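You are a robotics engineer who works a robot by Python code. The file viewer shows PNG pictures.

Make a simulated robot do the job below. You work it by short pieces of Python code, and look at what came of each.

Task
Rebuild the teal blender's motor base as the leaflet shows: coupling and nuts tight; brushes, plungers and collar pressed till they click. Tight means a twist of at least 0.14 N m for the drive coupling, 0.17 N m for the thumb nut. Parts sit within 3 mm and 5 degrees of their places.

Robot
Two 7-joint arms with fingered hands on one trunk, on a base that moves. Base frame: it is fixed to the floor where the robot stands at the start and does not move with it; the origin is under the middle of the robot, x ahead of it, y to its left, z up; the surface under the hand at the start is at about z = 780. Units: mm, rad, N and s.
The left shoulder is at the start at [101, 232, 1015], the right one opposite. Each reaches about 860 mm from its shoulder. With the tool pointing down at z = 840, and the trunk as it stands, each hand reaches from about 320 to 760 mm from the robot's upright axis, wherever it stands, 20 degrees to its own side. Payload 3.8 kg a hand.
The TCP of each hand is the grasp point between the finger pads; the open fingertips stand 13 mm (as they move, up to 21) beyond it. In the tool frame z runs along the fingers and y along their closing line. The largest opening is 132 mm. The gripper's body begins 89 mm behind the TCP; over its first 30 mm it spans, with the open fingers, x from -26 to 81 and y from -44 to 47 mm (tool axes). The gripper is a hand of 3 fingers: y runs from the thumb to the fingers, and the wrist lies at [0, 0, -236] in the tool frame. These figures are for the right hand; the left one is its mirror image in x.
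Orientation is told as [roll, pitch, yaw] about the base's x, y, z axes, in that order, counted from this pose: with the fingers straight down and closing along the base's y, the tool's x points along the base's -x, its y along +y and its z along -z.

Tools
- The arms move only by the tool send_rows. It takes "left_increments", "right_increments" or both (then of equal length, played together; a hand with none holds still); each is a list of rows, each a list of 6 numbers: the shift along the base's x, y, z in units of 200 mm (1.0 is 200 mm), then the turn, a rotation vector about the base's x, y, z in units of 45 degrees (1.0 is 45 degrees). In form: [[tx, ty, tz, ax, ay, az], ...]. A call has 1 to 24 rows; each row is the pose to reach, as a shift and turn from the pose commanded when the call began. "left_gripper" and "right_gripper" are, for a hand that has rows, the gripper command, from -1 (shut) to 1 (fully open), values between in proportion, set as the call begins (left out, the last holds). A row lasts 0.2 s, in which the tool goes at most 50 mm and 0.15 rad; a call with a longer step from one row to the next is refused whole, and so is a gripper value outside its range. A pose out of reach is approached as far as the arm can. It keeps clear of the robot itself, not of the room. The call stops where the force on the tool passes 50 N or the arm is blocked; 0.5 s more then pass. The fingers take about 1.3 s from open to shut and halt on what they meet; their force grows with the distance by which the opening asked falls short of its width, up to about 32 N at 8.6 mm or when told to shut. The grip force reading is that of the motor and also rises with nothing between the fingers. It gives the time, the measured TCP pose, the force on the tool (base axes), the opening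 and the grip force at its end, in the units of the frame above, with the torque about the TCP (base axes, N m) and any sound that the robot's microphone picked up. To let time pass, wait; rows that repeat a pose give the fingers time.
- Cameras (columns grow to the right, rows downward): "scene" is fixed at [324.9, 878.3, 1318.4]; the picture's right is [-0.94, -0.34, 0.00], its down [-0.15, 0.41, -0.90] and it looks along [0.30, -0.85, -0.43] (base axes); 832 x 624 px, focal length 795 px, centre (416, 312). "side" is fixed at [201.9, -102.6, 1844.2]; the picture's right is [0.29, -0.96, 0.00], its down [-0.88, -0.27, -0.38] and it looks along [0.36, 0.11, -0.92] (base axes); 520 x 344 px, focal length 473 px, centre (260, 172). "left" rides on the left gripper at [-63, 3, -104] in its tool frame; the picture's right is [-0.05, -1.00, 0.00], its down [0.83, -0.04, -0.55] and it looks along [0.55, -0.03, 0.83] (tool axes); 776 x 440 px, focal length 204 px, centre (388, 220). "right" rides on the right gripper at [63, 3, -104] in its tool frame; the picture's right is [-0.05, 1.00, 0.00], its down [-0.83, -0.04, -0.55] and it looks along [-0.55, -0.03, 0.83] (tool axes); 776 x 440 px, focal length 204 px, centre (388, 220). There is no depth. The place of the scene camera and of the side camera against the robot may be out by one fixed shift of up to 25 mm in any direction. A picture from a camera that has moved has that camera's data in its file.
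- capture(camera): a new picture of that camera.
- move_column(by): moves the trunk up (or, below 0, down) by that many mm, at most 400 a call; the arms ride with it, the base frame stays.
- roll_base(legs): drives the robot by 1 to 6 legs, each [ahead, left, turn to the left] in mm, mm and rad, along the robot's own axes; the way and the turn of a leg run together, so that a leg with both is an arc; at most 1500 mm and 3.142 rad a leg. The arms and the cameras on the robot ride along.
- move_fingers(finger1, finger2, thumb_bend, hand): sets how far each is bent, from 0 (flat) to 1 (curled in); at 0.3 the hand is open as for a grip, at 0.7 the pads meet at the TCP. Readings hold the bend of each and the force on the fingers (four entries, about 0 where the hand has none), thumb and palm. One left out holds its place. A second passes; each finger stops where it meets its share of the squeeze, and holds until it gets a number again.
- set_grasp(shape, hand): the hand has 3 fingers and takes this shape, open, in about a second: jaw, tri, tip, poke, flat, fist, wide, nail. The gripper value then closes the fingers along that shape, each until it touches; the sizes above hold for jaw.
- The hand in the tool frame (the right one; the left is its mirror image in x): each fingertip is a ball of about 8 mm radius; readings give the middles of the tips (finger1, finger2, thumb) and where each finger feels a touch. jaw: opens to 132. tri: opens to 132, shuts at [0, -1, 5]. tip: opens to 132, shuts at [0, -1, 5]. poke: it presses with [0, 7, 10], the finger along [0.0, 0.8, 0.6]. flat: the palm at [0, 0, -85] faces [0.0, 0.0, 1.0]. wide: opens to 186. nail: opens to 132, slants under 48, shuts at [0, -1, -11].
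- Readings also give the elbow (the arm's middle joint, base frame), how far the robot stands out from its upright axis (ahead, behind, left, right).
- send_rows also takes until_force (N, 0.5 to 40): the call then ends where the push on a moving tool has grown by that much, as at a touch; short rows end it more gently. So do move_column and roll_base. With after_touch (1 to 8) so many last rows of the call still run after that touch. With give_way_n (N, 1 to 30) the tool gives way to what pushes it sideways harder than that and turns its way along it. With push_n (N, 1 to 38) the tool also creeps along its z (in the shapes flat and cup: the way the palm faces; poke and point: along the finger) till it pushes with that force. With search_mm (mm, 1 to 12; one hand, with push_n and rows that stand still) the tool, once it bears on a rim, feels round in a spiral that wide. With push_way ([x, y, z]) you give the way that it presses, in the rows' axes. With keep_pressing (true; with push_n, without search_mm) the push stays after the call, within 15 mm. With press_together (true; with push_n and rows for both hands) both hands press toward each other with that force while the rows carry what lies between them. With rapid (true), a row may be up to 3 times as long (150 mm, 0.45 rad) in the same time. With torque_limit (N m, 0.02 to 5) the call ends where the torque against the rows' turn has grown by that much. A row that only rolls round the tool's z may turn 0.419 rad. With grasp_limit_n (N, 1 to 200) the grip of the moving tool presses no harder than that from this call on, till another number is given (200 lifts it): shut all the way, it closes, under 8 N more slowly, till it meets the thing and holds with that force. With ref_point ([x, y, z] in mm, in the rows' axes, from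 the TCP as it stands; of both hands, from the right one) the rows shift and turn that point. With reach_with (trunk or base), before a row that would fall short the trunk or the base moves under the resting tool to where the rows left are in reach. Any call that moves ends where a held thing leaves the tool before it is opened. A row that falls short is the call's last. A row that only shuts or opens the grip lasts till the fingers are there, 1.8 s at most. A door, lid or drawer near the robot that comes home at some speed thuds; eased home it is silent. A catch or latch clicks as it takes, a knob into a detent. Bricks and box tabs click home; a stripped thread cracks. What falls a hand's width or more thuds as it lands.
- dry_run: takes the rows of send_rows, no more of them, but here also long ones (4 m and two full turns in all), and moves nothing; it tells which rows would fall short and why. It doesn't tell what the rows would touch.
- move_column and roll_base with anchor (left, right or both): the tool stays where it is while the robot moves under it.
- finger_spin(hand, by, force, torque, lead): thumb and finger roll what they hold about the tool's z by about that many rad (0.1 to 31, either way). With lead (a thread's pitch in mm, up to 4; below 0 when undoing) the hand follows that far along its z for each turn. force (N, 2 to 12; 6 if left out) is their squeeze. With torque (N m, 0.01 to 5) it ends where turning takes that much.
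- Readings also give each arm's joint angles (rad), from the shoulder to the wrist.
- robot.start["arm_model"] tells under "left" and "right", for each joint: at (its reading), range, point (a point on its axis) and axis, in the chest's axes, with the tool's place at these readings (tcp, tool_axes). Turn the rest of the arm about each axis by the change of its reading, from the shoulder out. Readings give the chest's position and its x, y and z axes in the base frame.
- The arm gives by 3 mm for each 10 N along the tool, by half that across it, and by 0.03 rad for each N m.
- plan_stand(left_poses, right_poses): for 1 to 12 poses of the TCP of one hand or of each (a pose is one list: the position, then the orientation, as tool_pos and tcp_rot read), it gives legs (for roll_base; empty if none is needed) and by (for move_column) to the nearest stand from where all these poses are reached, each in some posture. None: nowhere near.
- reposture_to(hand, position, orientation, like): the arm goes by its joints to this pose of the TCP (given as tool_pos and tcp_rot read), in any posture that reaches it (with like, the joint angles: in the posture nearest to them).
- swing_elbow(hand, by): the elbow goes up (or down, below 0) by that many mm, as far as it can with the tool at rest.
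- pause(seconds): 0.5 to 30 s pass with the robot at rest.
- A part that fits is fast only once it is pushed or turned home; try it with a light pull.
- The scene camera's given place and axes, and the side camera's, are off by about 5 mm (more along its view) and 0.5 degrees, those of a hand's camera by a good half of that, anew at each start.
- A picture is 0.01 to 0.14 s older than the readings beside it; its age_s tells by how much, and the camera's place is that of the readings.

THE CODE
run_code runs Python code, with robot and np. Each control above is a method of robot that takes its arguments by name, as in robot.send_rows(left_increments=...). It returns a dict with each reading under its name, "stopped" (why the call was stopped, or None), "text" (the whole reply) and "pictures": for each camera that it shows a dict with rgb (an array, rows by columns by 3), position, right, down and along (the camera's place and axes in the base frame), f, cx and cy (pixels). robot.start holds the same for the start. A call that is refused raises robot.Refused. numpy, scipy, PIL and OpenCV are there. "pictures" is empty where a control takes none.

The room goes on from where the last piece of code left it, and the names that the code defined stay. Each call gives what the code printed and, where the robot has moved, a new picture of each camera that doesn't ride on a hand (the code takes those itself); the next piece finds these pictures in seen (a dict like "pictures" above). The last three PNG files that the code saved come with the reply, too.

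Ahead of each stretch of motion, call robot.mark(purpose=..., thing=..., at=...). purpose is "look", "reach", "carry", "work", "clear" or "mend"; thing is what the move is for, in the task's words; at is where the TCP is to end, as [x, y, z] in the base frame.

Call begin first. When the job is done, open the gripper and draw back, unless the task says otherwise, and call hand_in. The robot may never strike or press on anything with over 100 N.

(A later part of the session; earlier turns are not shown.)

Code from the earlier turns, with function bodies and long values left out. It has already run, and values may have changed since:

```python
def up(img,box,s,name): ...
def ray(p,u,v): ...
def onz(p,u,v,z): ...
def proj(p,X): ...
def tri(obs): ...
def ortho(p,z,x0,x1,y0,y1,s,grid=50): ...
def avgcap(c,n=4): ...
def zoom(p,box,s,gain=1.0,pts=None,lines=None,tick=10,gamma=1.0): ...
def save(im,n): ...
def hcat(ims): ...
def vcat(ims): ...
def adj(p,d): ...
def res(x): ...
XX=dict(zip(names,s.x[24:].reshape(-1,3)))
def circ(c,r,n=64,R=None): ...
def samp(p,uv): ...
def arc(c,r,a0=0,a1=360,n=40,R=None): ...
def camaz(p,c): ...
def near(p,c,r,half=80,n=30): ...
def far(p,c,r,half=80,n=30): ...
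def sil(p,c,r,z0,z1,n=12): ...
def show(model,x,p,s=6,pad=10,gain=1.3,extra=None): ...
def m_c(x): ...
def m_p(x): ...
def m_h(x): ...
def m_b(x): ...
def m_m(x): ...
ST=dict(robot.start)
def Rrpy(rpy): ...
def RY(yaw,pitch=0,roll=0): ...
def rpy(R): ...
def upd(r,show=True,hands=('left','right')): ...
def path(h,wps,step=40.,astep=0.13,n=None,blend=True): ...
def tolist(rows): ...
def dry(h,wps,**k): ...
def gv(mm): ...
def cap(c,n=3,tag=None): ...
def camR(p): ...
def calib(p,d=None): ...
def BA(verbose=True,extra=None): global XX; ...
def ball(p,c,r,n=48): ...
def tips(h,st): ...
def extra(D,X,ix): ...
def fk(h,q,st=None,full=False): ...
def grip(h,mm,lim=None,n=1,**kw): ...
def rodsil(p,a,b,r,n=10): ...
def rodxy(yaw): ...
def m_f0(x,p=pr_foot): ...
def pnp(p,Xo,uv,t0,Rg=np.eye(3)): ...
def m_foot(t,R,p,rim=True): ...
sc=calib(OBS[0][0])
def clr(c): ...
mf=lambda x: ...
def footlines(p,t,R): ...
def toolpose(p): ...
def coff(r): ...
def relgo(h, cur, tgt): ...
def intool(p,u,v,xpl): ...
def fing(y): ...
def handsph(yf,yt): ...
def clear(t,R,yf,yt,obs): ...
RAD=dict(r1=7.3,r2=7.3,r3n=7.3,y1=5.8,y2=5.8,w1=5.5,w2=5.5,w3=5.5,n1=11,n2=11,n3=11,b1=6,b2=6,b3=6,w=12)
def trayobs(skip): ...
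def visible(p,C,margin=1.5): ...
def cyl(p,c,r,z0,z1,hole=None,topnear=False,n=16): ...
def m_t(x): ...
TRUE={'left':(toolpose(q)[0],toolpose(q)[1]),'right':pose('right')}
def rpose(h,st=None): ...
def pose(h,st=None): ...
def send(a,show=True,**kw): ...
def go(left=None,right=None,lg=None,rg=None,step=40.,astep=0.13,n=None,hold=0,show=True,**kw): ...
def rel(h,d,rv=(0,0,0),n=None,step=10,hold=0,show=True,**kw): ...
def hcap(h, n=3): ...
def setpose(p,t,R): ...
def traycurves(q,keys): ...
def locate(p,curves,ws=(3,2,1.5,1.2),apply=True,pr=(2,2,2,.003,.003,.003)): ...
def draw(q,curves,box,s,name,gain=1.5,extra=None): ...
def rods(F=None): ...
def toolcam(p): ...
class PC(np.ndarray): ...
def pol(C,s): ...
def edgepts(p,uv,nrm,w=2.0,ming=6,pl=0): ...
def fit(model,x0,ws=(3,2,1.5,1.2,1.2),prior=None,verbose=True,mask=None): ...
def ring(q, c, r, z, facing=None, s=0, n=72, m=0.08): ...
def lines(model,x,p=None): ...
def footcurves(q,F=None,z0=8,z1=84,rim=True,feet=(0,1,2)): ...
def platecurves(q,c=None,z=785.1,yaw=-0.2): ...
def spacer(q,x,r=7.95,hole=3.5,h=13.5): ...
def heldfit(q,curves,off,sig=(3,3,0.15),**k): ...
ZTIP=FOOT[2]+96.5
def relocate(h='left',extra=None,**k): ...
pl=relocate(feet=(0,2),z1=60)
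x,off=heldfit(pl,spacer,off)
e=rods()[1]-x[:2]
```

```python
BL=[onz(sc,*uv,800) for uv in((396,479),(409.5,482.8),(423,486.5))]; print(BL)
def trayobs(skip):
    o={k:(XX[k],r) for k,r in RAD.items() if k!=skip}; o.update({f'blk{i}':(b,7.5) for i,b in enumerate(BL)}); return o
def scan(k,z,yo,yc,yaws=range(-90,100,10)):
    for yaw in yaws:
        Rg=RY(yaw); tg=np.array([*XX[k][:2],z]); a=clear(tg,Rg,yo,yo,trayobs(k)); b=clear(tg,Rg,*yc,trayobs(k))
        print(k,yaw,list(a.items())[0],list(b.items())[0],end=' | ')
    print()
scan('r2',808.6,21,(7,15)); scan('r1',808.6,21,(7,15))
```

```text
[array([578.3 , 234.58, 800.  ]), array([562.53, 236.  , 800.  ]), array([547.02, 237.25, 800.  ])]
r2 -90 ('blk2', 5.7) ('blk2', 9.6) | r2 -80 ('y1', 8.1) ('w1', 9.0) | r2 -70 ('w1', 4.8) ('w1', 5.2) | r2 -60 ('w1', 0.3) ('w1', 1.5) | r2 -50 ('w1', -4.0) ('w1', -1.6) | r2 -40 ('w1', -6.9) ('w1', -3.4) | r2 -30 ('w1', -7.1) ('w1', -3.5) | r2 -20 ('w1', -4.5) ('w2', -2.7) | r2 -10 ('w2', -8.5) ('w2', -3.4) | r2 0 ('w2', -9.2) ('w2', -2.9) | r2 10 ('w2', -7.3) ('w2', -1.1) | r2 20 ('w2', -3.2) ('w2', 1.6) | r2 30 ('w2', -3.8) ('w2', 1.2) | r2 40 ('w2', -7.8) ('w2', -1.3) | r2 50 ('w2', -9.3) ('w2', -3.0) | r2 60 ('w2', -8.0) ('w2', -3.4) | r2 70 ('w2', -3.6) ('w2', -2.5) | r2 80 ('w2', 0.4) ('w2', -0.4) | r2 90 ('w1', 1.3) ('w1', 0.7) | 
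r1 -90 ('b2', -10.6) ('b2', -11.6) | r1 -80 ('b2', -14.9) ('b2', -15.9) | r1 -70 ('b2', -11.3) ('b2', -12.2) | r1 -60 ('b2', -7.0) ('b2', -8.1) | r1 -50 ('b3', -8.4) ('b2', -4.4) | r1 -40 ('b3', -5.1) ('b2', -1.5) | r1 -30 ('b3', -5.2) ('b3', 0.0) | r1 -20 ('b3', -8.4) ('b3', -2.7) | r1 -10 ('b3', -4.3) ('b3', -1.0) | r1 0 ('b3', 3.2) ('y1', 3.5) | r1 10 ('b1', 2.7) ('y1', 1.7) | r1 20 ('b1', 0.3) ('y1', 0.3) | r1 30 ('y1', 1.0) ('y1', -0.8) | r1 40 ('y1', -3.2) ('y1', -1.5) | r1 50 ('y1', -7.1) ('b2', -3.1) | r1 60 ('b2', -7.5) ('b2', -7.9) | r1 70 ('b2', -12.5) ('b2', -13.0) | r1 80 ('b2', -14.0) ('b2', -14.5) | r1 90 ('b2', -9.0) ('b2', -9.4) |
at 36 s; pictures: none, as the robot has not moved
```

```python
def hoverfit(k,curves,box=(260,60,540,290),name='a.png'):
    q=locate(hcap('left'),lambda q:traycurves(q,[j for j in RAD if j!=k]))
    old=XX[k][:2].copy()
    def m(x): XX[k][:2]=x; return [(q,C) for C in traycurves(q,[k])]
    x=fit(m,old); XX[k][:2]=x; print('   moved by',x-old)
    draw(q,traycurves(q,RAD),box,4,name); return q,np.linalg.norm(x-old)
robot.mark(purpose='reach',thing='red spacer',at=[595,293,809])
Rg=RY(4); t=TRUE['left'][0]
r=go(left=[([t[0],t[1],915],None),([515,190,925],None),([590,290,890],Rg),([*XX['r1'][:2],870],Rg),([*XX['r1'][:2],828],Rg)],step=35)
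pl,mv=hoverfit('r1',None)
```

```text
t 38.3 stopped: None
   left joints allow a turn about the tool's z of [2.094, -3.84]
   left [594.8, 294.7, 827.1] [-0.17  0.06  4.18] F [0.2, -0.3, -0.6] M [-0.01, -0.01, -0.03] gap 27.2 gf 0.1 ff [0.0, 0.0, 0.1, 0.0, 0.0, 0.1]
   est left [594.67 293.77 827.75] [-0.05  0.02  4.05]
   locate shift [ 0.16  0.68 -0.26] [ 0.13 -0.14  0.06] -> tool [595.09 294.63 827.34] [ 0.07 -0.13  4.11]
fit [594.33 293.77] n 73 medres 0.13
   moved by [-0.29  0.35]
at 38 s; pictures: scene, side, a.png
```

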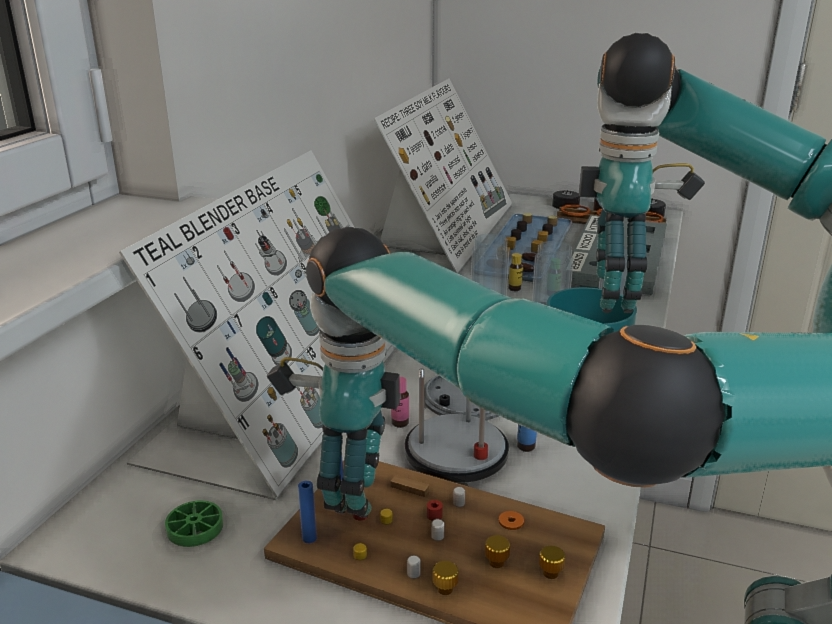

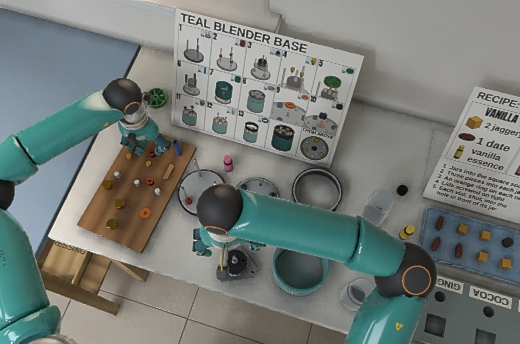

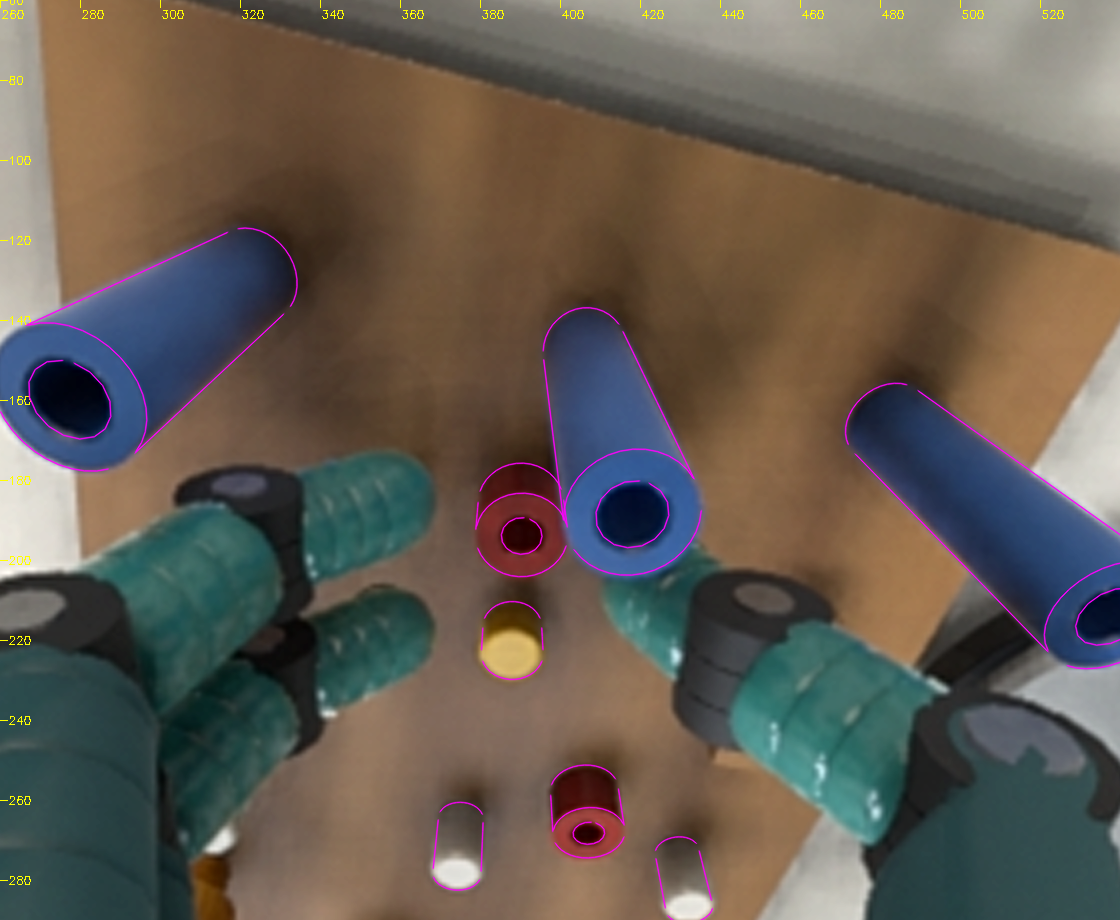

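```python
def pick(k,z,Rg,lim=12,yo=0.0):
    tg=np.array([*XX[k][:2],z])-Rg@np.array([0.3,yo,0])
    go(left=[(tg,Rg)],step=10)
    grip('left',0,lim=lim)
    q=locate(hcap('left'),lambda q:traycurves(q,[j for j in RAD if j!=k]))
    return q
pl=pick('r1',808.6,Rg); zt=TRUE['left'][0][2]-XX['r1'][2]; print('top at tool z',zt)
ok=min(ST['left_finger forces'][i] for i in(0,1,4))>2
if ok:
    del RAD['r1']
    robot.mark(purpose='carry',thing='red spacer',at=[536,102,817])
    k=rods()[2]; t=TRUE['left'][0]; tg=np.array([*k,ZTIP+13.5+zt+9])-Rg@np.array([0.5,-0.9,0])
    r=go(left=[(t+[0,0,65],Rg),([570,240,925],Rg),([tg[0],tg[1]+10,tg[2]+6],Rg),(tg,Rg)],step=35)
    pl=relocate(); x,off=heldfit(pl,spacer,[0.5,-0.9,zt]); e=k-x[:2]; print('err',e)
draw(pl,footcurves(pl)+spacer(pl,x),(240,30,520,250),5,'a.png')
```

```text
t 39.2 stopped: None
   left joints allow a turn about the tool's z of [2.094, -3.84]
   left [595.0, 293.5, 809.6] [-0.17  0.06  4.18] F [-1.1, 0.3, 0.0] M [0.02, 0.03, -0.02] gap 27.2 gf 0.0 ff [0.0, 0.1, 0.0, 0.0, 0.0, 0.0]
   est left [594.64 293.78 808.63] [-0.01  0.    4.01]
t 40.7 stopped: None
   left_mean force [-0.13, 0.03, 0.19]
   left_touch [[-6.8, 5.7, 4.9], [6.8, 6.3, 5.0], [0.5, -5.0, 3.6]]
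   right_mean force [0.11, -0.17, -0.02]
   left joints allow a turn about the tool's z of [2.094, -3.84]
   left [595.1, 293.4, 809.7] [-0.17  0.06  4.18] F [-0.4, 0.8, 0.5] M [0.01, -0.01, 0.02] gap 6.2 gf 11.4 ff [5.0, 5.4, 0.0, 0.0, 9.7, 0.1]
   tips [[-12.1, 8.9, 4.8], [12.3, 9.5, 5.2], [-0.6, -11.1, 3.0]] [0.7, 0.69, 0.68]
   locate shift [-0.22 -0.02  0.97] [ 0.02 -0.2   0.14] -> tool [594.83 293.64 809.39] [-0.   -0.2   4.15]
top at tool z 2.8486948926470177
t 43.2 stopped: None
   left_touch [[-6.5, 6.4, 5.1], [7.7, 6.0, 5.1], [-0.3, -5.2, 4.0]]
   left joints allow a turn about the tool's z of [2.618, -3.491]
   left [537.8, 99.3, 923.8] [-0.29  0.46  3.61] F [0.0, -0.3, -0.2] M [0.0, -0.01, 0.03] gap 6.3 gf 11.9 ff [5.6, 5.7, 0.0, 0.0, 9.7, 0.0]
   est left [537.02 101.28 922.07] [-0.11  0.18  3.85]
   locate shift [ 1.04 -0.42  0.53] [-0.14  0.11 -0.19] -> tool [537.84 100.81 922.74] [-0.25  0.29  3.66]
fit [534.44  98.99 919.91] n 18 medres 0.43
   in tool [ 3.49 -1.58  2.86]
err [1.67 2.58]
at 43 s; pictures: scene, side, a.png
```

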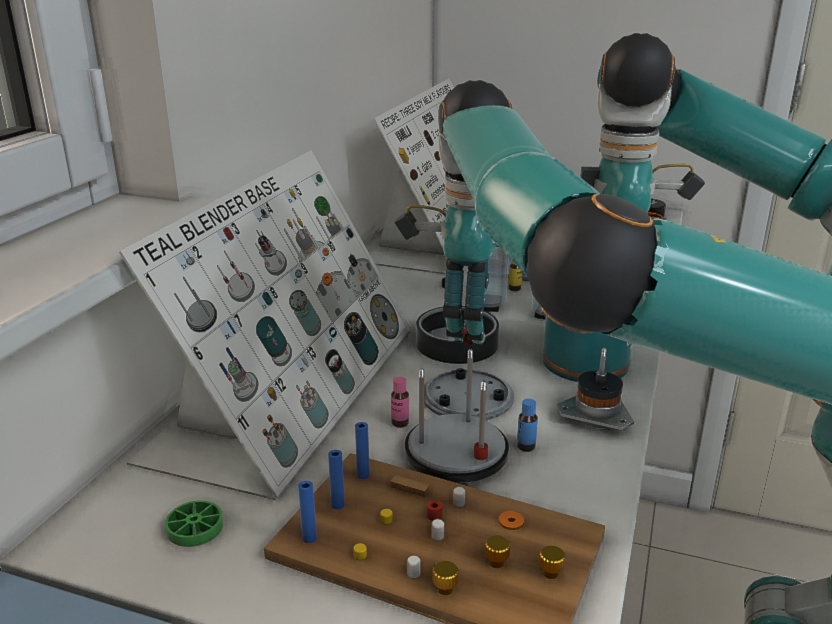

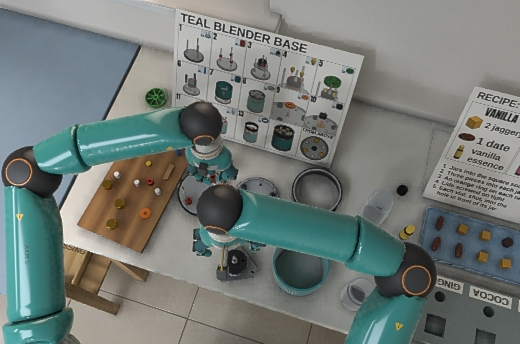

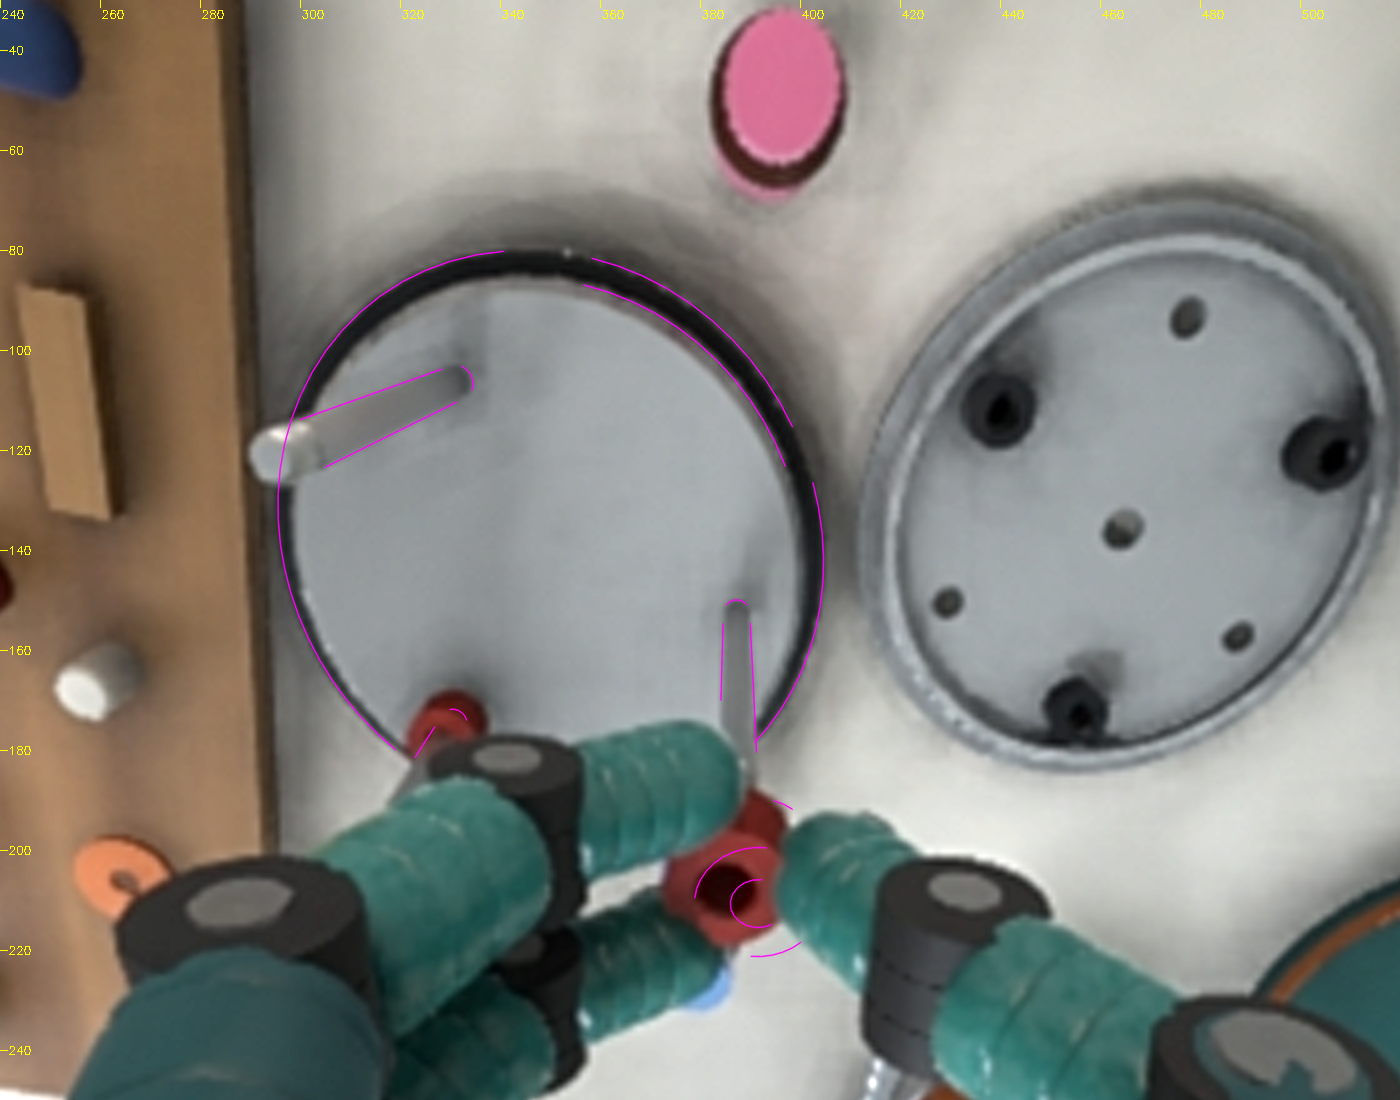

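```python
x,off=heldfit(pl,spacer,[0.5,2.2,zt]); e=k-x[:2]; print('err',e)
draw(pl,spacer(pl,x),(360,170,420,235),10,'b.png')
def align(h,curves,off,target,hb,ztip,reloc,gap=1.5,tol=0.65,maxn=4,q=None,**hk):
    # hb: distance from the fitted reference down to the part's lower end
    for i in range(maxn+1):
        if q is None: q=reloc()
        x,off=heldfit(q,curves,off,verbose=False,**hk); e=np.asarray(target)-x[:2]; g=x[2]-hb-ztip; print('   err',e,'gap %.1f'%g)
        if (np.linalg.norm(e)<tol and g<gap+2.5) or i==maxn: break
        rel(h,[e[0],e[1],min(0,gap-g) if g>gap+1 else max(0,1-g)],step=6,show=False); q=None
    return q,x,off,e
pl,x,off,e=align('left',spacer,off,k,13.5,ZTIP,relocate,q=pl)
if np.linalg.norm(e)<0.8:
    r=rel('left',[0.3*e[0],0.3*e[1],-15],step=3,until_force=2.5)
    pl=relocate(); x,off=heldfit(pl,spacer,off); e=k-x[:2]; print('err',e)
draw(pl,footcurves(pl)+spacer(pl,x),(240,30,520,250),5,'a.png')
```

```text
fit [535.99 102.94 919.96] n 31 medres 0.26
   in tool [1.69 2.26 2.78]
err [ 0.11 -1.37]
   in tool [1.65 2.27 2.71]
   err [ 0.08 -1.38] gap 10.9
   locate shift [-0.94  0.75 -0.45] [-0.03  0.01 -0.07] -> tool [536.94 100.21 912.94] [-0.28  0.3   3.58]
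   in tool [1.63 2.27 2.64]
   err [ 0.95 -0.78] gap 1.1
   locate shift [-0.67  1.04 -0.99] [-0.03  0.03  0.04] -> tool [537.15 100.38 911.99] [-0.3   0.34  3.62]
   in tool [1.58 2.27 2.57]
   err [ 0.69 -0.95] gap 0.3
   locate shift [-0.11 -0.37  0.73] [-0.01 -0.02 -0.  ] -> tool [537.76  99.05 913.44] [-0.31  0.32  3.62]
   in tool [1.53 2.27 2.5 ]
   err [0.02 0.38] gap 1.8
t 46.6 stopped: None
   left_touch [[-6.9, 6.0, 4.7], [6.8, 6.2, 5.0], [0.0, -5.0, 3.8]]
   left joints allow a turn about the tool's z of [2.618, -3.491]
   left [536.3, 99.2, 896.0] [-0.4   0.52  3.61] F [-0.6, 0.4, 0.8] M [0.01, 0.02, -0.01] gap 6.3 gf 12.4 ff [5.6, 6.7, 0.0, 0.1, 9.9, 0.0]
   est left [537.73  99.16 898.38] [-0.31  0.33  3.62]
   locate shift [-0.16  0.12 -1.04] [0.02 0.05 0.01] -> tool [537.49  99.31 897.39] [-0.29  0.37  3.63]
fit [535.82 101.25 894.94] n 34 medres 0.36
   in tool [1.53 2.06 2.45]
err [0.28 0.33]
at 47 s; pictures: scene, side, b.png, a.png
```

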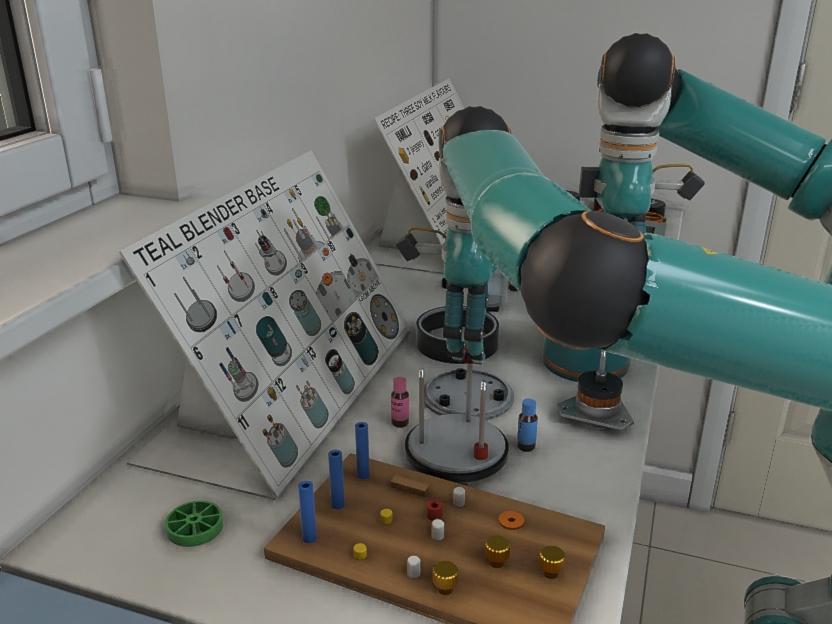

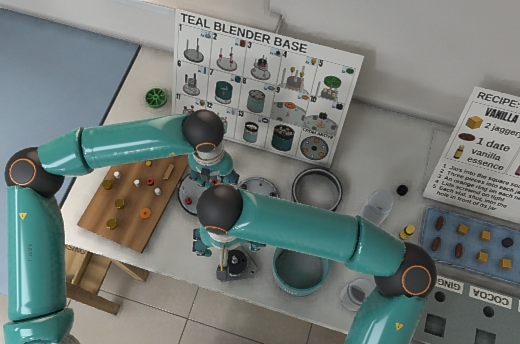

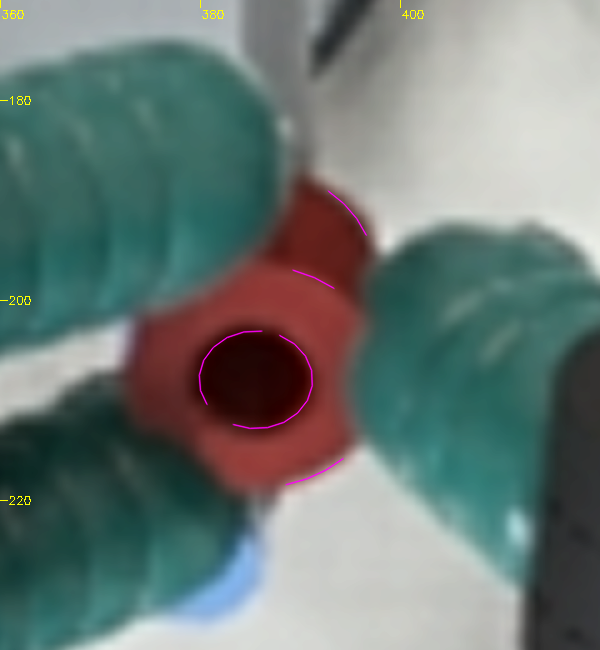

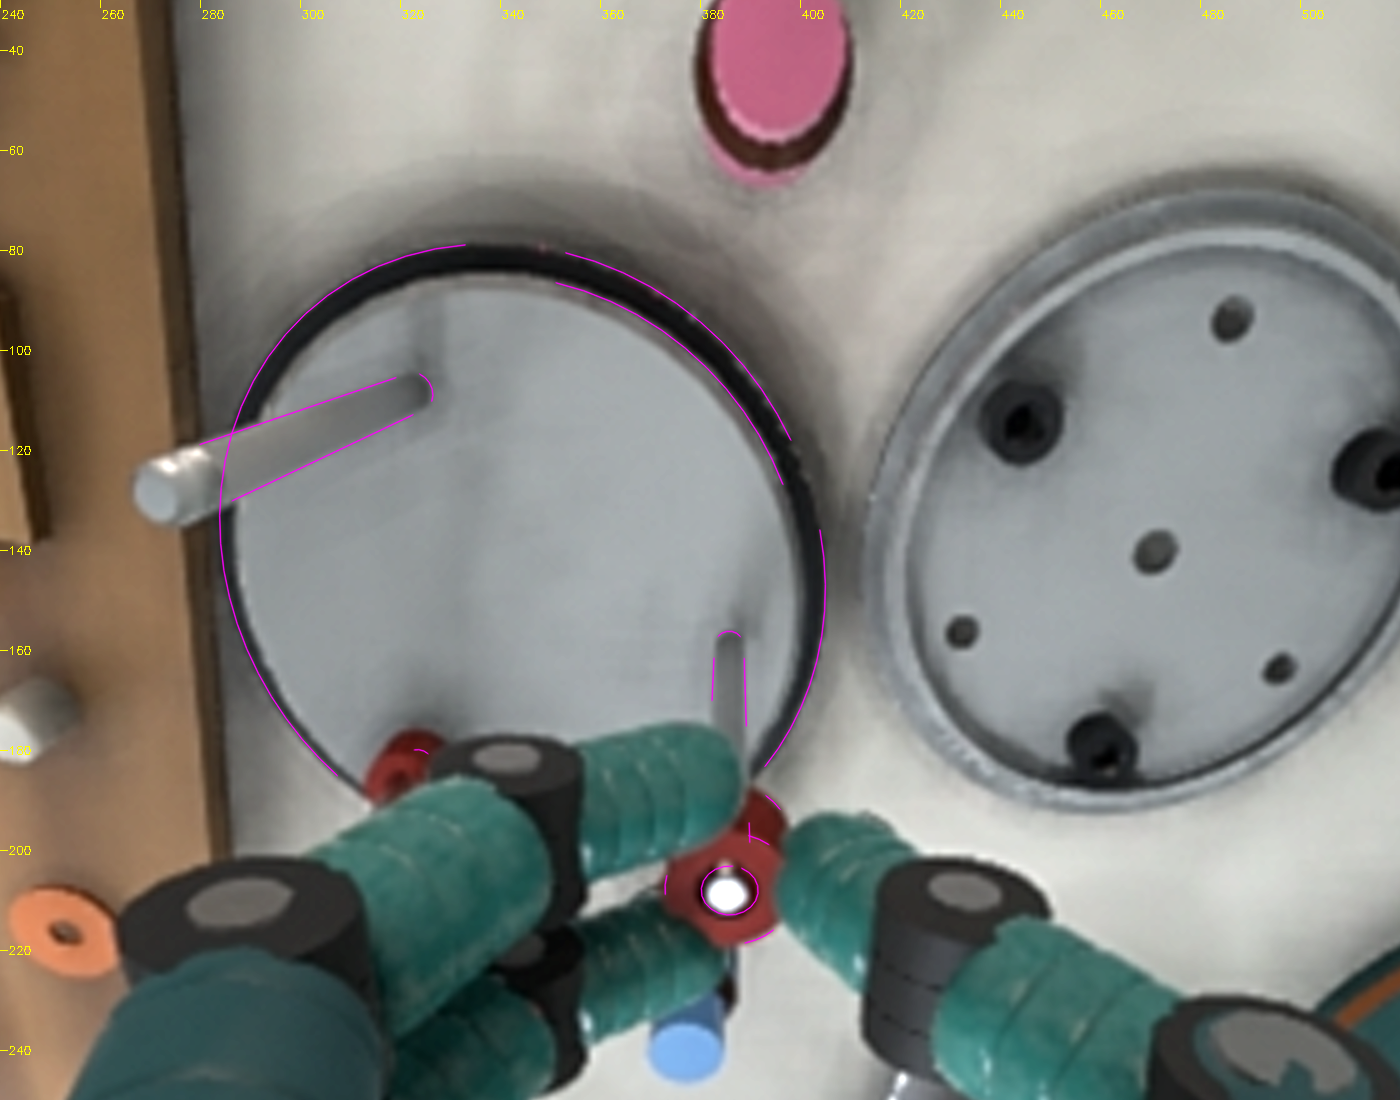

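```python
def heldfit(q,curves,off,sig=(0.3,3,0.8),**k):
    t,R=toolpose(q)
    o=fit(lambda o:[(q,C) for C in curves(q,t+R@o)],np.array(off,float),prior=sig,**k); print('   in tool',o); return t+R@o,o
r=rel('left',[0.1,0.2,817-TRUE['left'][0][2]],step=5,until_force=4)
if r['stopped'] is None or TRUE['left'][0][2]<820:
    robot.mark(purpose='clear',thing='red spacer',at=[536,102,920])
    r=grip('left',25)
    robot.mark(purpose='reach',thing='red spacer',at=[524,270,809])
    Rg=RY(-80); t=TRUE['left'][0]; tg=np.array([*XX['r2'][:2],828])-Rg@np.array([0.3,2,0])
    r=go(left=[([t[0],t[1],918],None),([530,150,928],RY(-20)),([tg[0],tg[1]-15,915],RY(-70)),([tg[0],tg[1],870],Rg),(tg,Rg)],step=35,astep=0.12)
    pl,mv=hoverfit('r2',None)
```

```text
t 50.4 stopped: None
   left_touch [[-6.8, 5.8, 3.8], [6.9, 5.7, 5.1], [-0.1, -5.2, 4.6]]
   left joints allow a turn about the tool's z of [2.618, -3.665]
   left [537.7, 98.1, 817.1] [-0.4   0.52  3.61] F [0.2, -0.2, 0.3] M [-0.01, 0.02, -0.01] gap 6.3 gf 12.0 ff [6.4, 7.4, 0.0, 0.1, 10.1, 0.1]
   est left [537.6   99.32 817.01] [-0.31  0.39  3.63]
t 51.6 stopped: None
   left_mean force [0.09, 0.23, -0.05]
   right_mean force [-0.26, 0.25, 0.08]
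   left joints allow a turn about the tool's z of [2.618, -3.665]
   left [537.6, 98.1, 817.2] [-0.4   0.52  3.61] F [0.0, 0.3, 0.7] M [0.0, 0.01, 0.01] gap 26.0 gf 0.0 ff [0.1, 0.1, 0.1, 0.0, 0.0, 0.0]
   tips [[-12.1, 19.8, 4.9], [12.0, 20.9, 5.3], [0.2, -20.5, 3.8]] [0.63, 0.63, 0.62]
t 55.7 stopped: None
   left joints allow a turn about the tool's z of [0.873, -5.061]
   left [521.5, 268.7, 828.3] [  0.23  -0.11 -79.93] F [0.5, 0.5, 0.2] M [0.01, 0.01, 0.04] gap 26.1 gf 0.0 ff [0.0, 0.1, 0.0, 0.1, 0.0, 0.0]
   est left [521.75 268.98 828.12] [  0.09  -0.05 -79.97]
   locate shift [-0.15  0.53 -0.4 ] [ 0.03 -0.39  0.17] -> tool [522.14 269.53 827.67] [  0.48  -0.08 -79.8 ]
fit [523.49 270.14] n 75 medres 0.09
   moved by [-0.33  0.32]
at 56 s; pictures: scene, side, a.png
```

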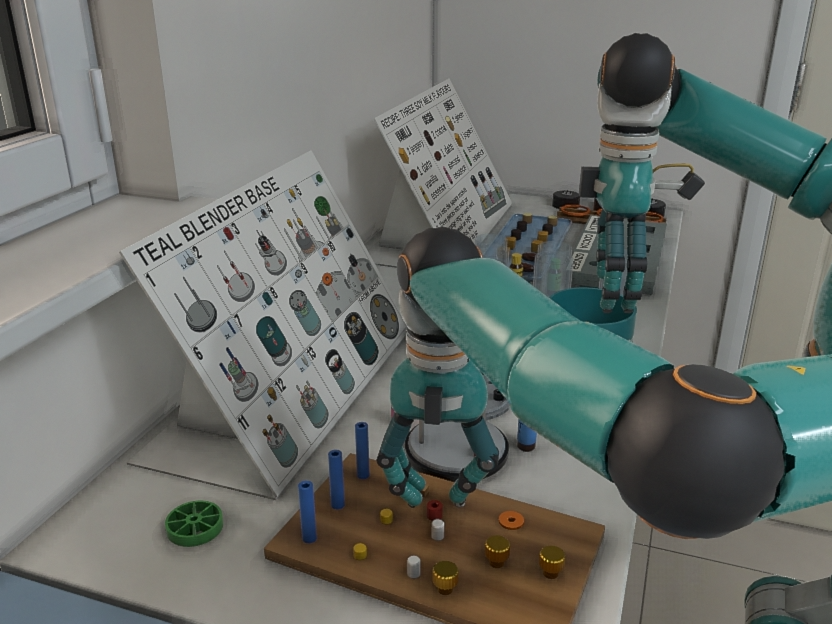

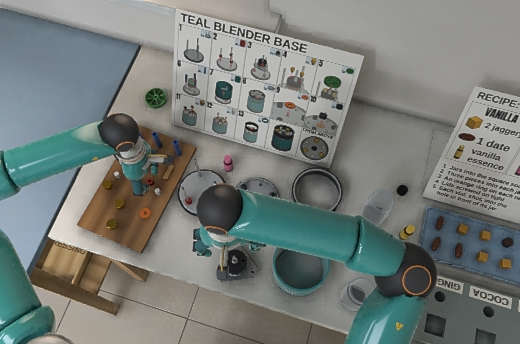

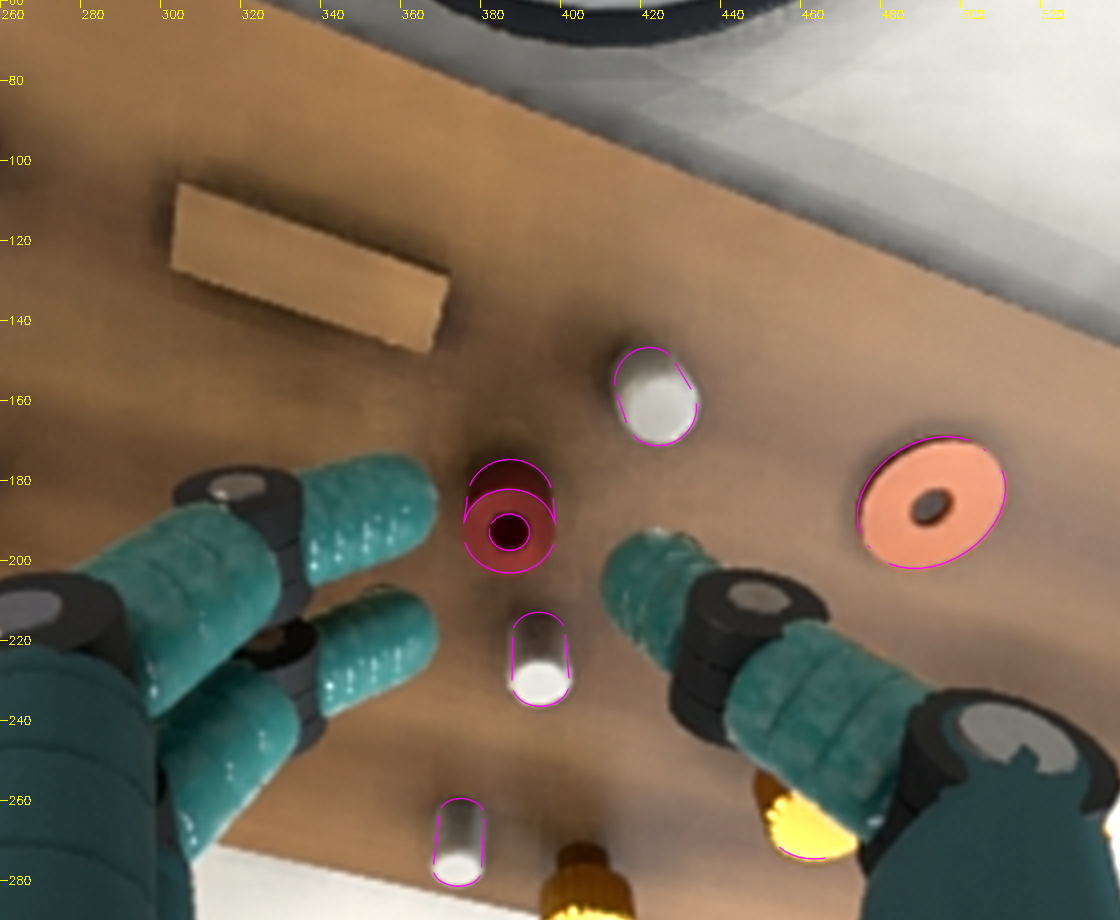

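```python
pl=pick('r2',808.6,Rg,yo=2); zt=TRUE['left'][0][2]-XX['r2'][2]; print('top at tool z',zt)
def thumbc(r): return ST['left_touch'][2][1]+r-0.6
if min(ST['left_finger forces'][i] for i in(0,1,4))>2:
    del RAD['r2']
    off=[0.5,thumbc(8),zt-0.8]
    robot.mark(purpose='carry',thing='red spacer',at=[573,161,817])
    k=rods()[0]; t=TRUE['left'][0]; tg=np.array([*k,ZTIP+13.5+zt+8])-Rg@np.array([0.5,off[1],0])
    r=go(left=[(t+[0,0,85],Rg),([535,245,926],Rg),([tg[0]-4,tg[1]+10,tg[2]+6],Rg),(tg,Rg)],step=35)
    rl=lambda:relocate(z0=(8,16,16),feet=(0,))
    pl=rl(); x,off=heldfit(pl,spacer,off); e=k-x[:2]; print('err',e)
    draw(pl,footcurves(pl)+spacer(pl,x),(300,30,580,250),5,'a.png')
```

```text
t 56.4 stopped: None
   left joints allow a turn about the tool's z of [0.873, -5.061]
   left [521.8, 270.1, 808.6] [ -0.4   -0.23 -79.98] F [-0.4, 0.2, -0.4] M [0.0, 0.0, -0.03] gap 26.1 gf 0.0 ff [0.0, 0.0, 0.1, 0.0, 0.1, 0.0]
   est left [521.58 269.52 808.6 ] [ -0.01  -0.01 -80.  ]
t 57.9 stopped: None
   left_mean force [0.07, -0.18, 0.24]
   left_touch [[-6.9, 6.5, 4.8], [7.2, 6.6, 5.4], [0.2, -4.2, 3.4]]
   right_mean force [0.09, 0.12, 0.06]
   left joints allow a turn about the tool's z of [0.873, -5.061]
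   left [521.7, 270.1, 808.9] [ -0.29  -0.23 -79.98] F [-0.5, -0.4, 0.2] M [-0.02, 0.0, 0.01] gap 6.3 gf 11.6 ff [4.4, 4.4, 0.1, 0.1, 8.4, 0.0]
   tips [[-12.0, 10.1, 4.5], [11.9, 11.0, 4.4], [0.2, -10.0, 2.7]] [0.69, 0.68, 0.68]
   locate shift [0.96 0.13 0.37] [-0.18  0.03  0.22] -> tool [522.27 269.25 808.8 ] [ -0.07  -0.18 -79.78]
top at tool z 2.2729044289443436
t 60.0 stopped: None
   left_touch [[-6.8, 6.5, 3.6], [7.6, 7.4, 4.6], [-0.1, -4.5, 4.1]]
   left joints allow a turn about the tool's z of [0.873, -5.061]
   left [570.3, 160.1, 920.2] [ -0.46   0.46 -80.39] F [-0.9, 0.0, -0.1] M [-0.03, 0.02, 0.01] gap 6.0 gf 12.1 ff [5.7, 6.1, 0.0, 0.0, 10.2, 0.1]
   est left [571.31 159.95 919.64] [ -0.12   0.13 -80.11]
   locate shift [-0.49 -0.46 -0.25] [ 0.1   0.16 -0.2 ] -> tool [570.73 159.72 919.54] [ -0.27   0.25 -80.3 ]
fit [0.57 3.36 0.85] n 35 medres 0.21
   in tool [0.57 3.36 0.85]
err [0.8  0.09]
at 60 s; pictures: scene, side, a.png
```

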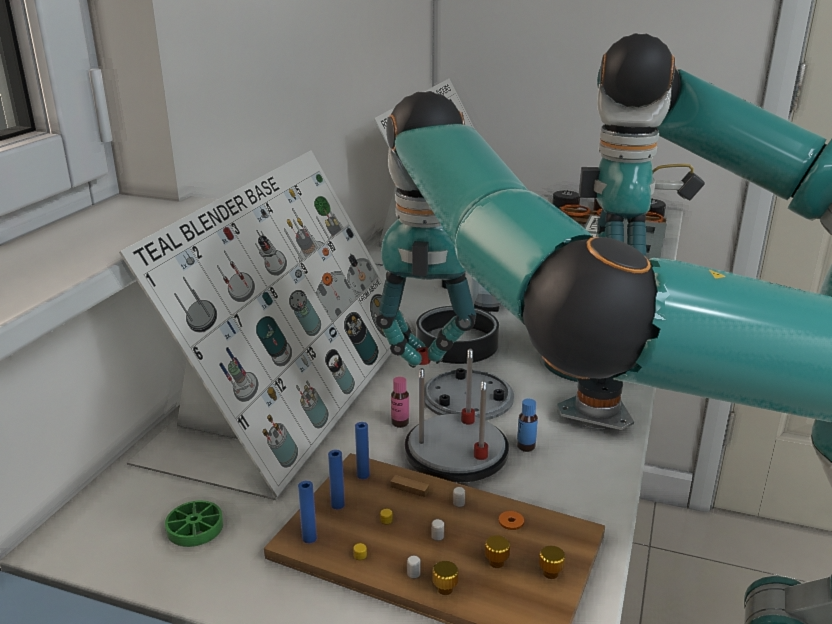

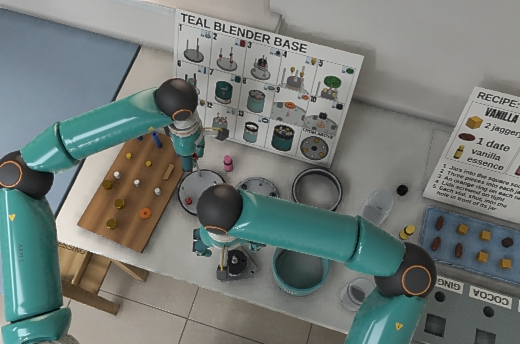

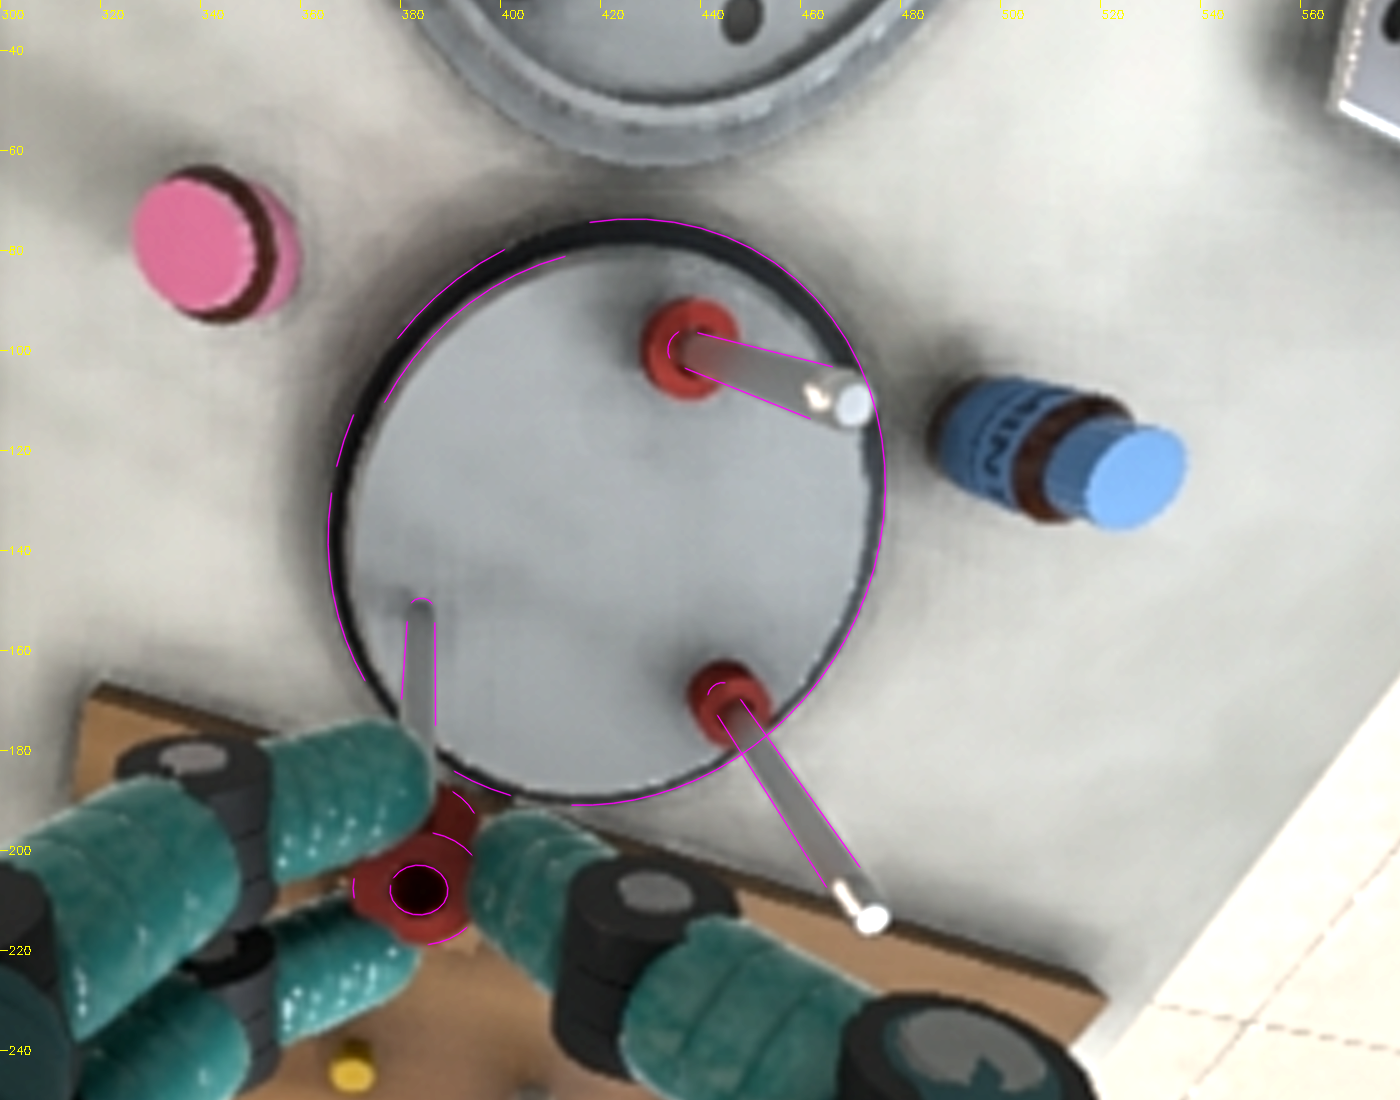

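```python
pl,x,off,e=align('left',spacer,off,k,13.5,ZTIP,rl,q=pl,tol=0.8,gap=2)
if np.linalg.norm(e)<0.9:
    r=rel('left',[0.3*e[0],0.3*e[1],-17],step=3,until_force=2.5)
    pl=rl(); x,off=heldfit(pl,spacer,off); e=k-x[:2]; print('err',e)
    draw(pl,footcurves(pl)+spacer(pl,x),(300,30,580,250),5,'a.png')
    if r['stopped'] is None:
        r=rel('left',[0.5*e[0],0.5*e[1],816.5-TRUE['left'][0][2]],step=5,until_force=4)
```

```text
in tool [0.55 3.36 0.8 ]
   err [0.8  0.11] gap 9.6
   locate shift [-0.24  0.01 -0.19] [ 0.01  0.05 -0.09] -> tool [571.3  159.88 911.8 ] [ -0.31   0.27 -80.4 ]
   in tool [0.51 3.26 0.73]
   err [0.32 0.02] gap 1.9
t 61.9 stopped: stopped in row 3 (left hand): the force on the tool changed by as much as was asked; the commanded pose now lies on the row's line, as far along as the tool got
   left_touch [[-7.5, 7.0, 4.2], [8.4, 7.0, 3.6], [-0.1, -3.7, 4.2]]
   left joints allow a turn about the tool's z of [0.873, -5.061]
   stopped in row 3 (left hand) the force on the tool changed by as much as was asked; the commanded pose now lies on the row's line, as far along as the tool got
   left [571.1, 159.2, 909.0] [ -0.46   0.29 -80.39] F [-0.4, 0.4, 0.0] M [0.01, 0.0, 0.02] gap 6.2 gf 12.2 ff [6.1, 8.0, 0.1, 0.0, 11.2, 0.0]
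   est left [571.1 159.2 909. ] [ -0.31   0.27 -80.4 ]
   locate shift [0.55 0.18 0.37] [-0.04 -0.1   0.04] -> tool [571.79 159.29 909.31] [ -0.22   0.21 -80.35]
fit [0.46 3.06 0.46] n 37 medres 0.15
   in tool [0.46 3.06 0.46]
err [0.01 0.69]
at 62 s; pictures: scene, side, a.png
```

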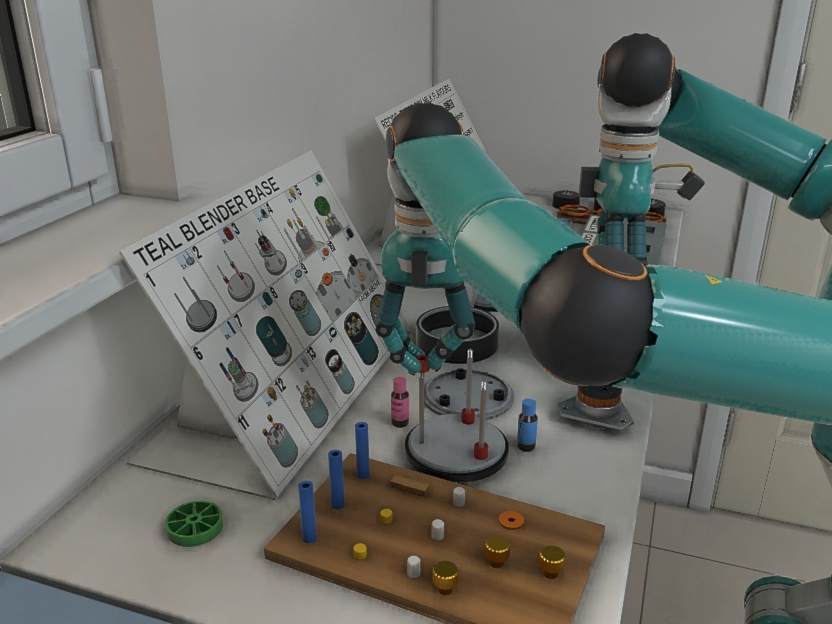

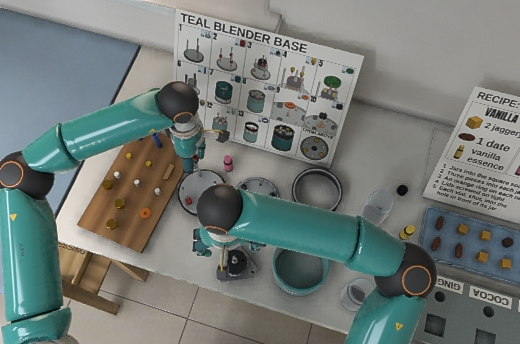

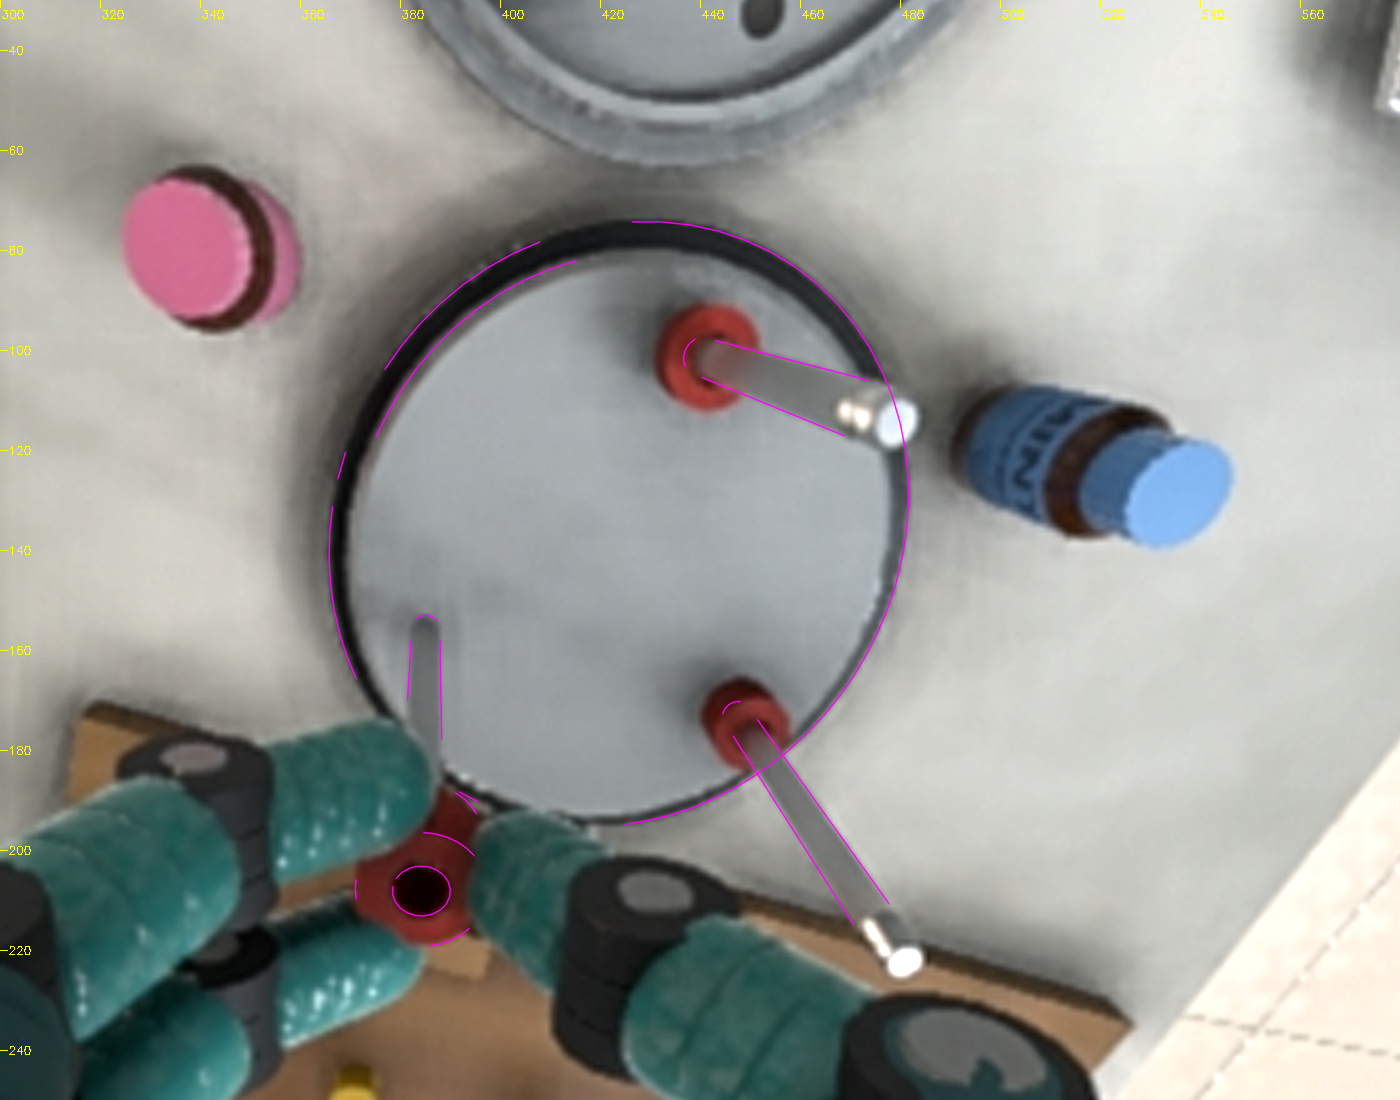

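```python
s1=cap('scene',4)
a=draw(s1,footcurves(s1,z1=96.5)+spacer(s1,x),(400,340,445,395),16,None)
b=draw(pl,spacer(pl,x),(360,170,410,230),14,None)
c=zoom(s1,(400,340,445,395),12,1.5,tick=0)
save(hcat([a,b,c]),'a.png')
```

```text
at 62 s; pictures: a.png
```

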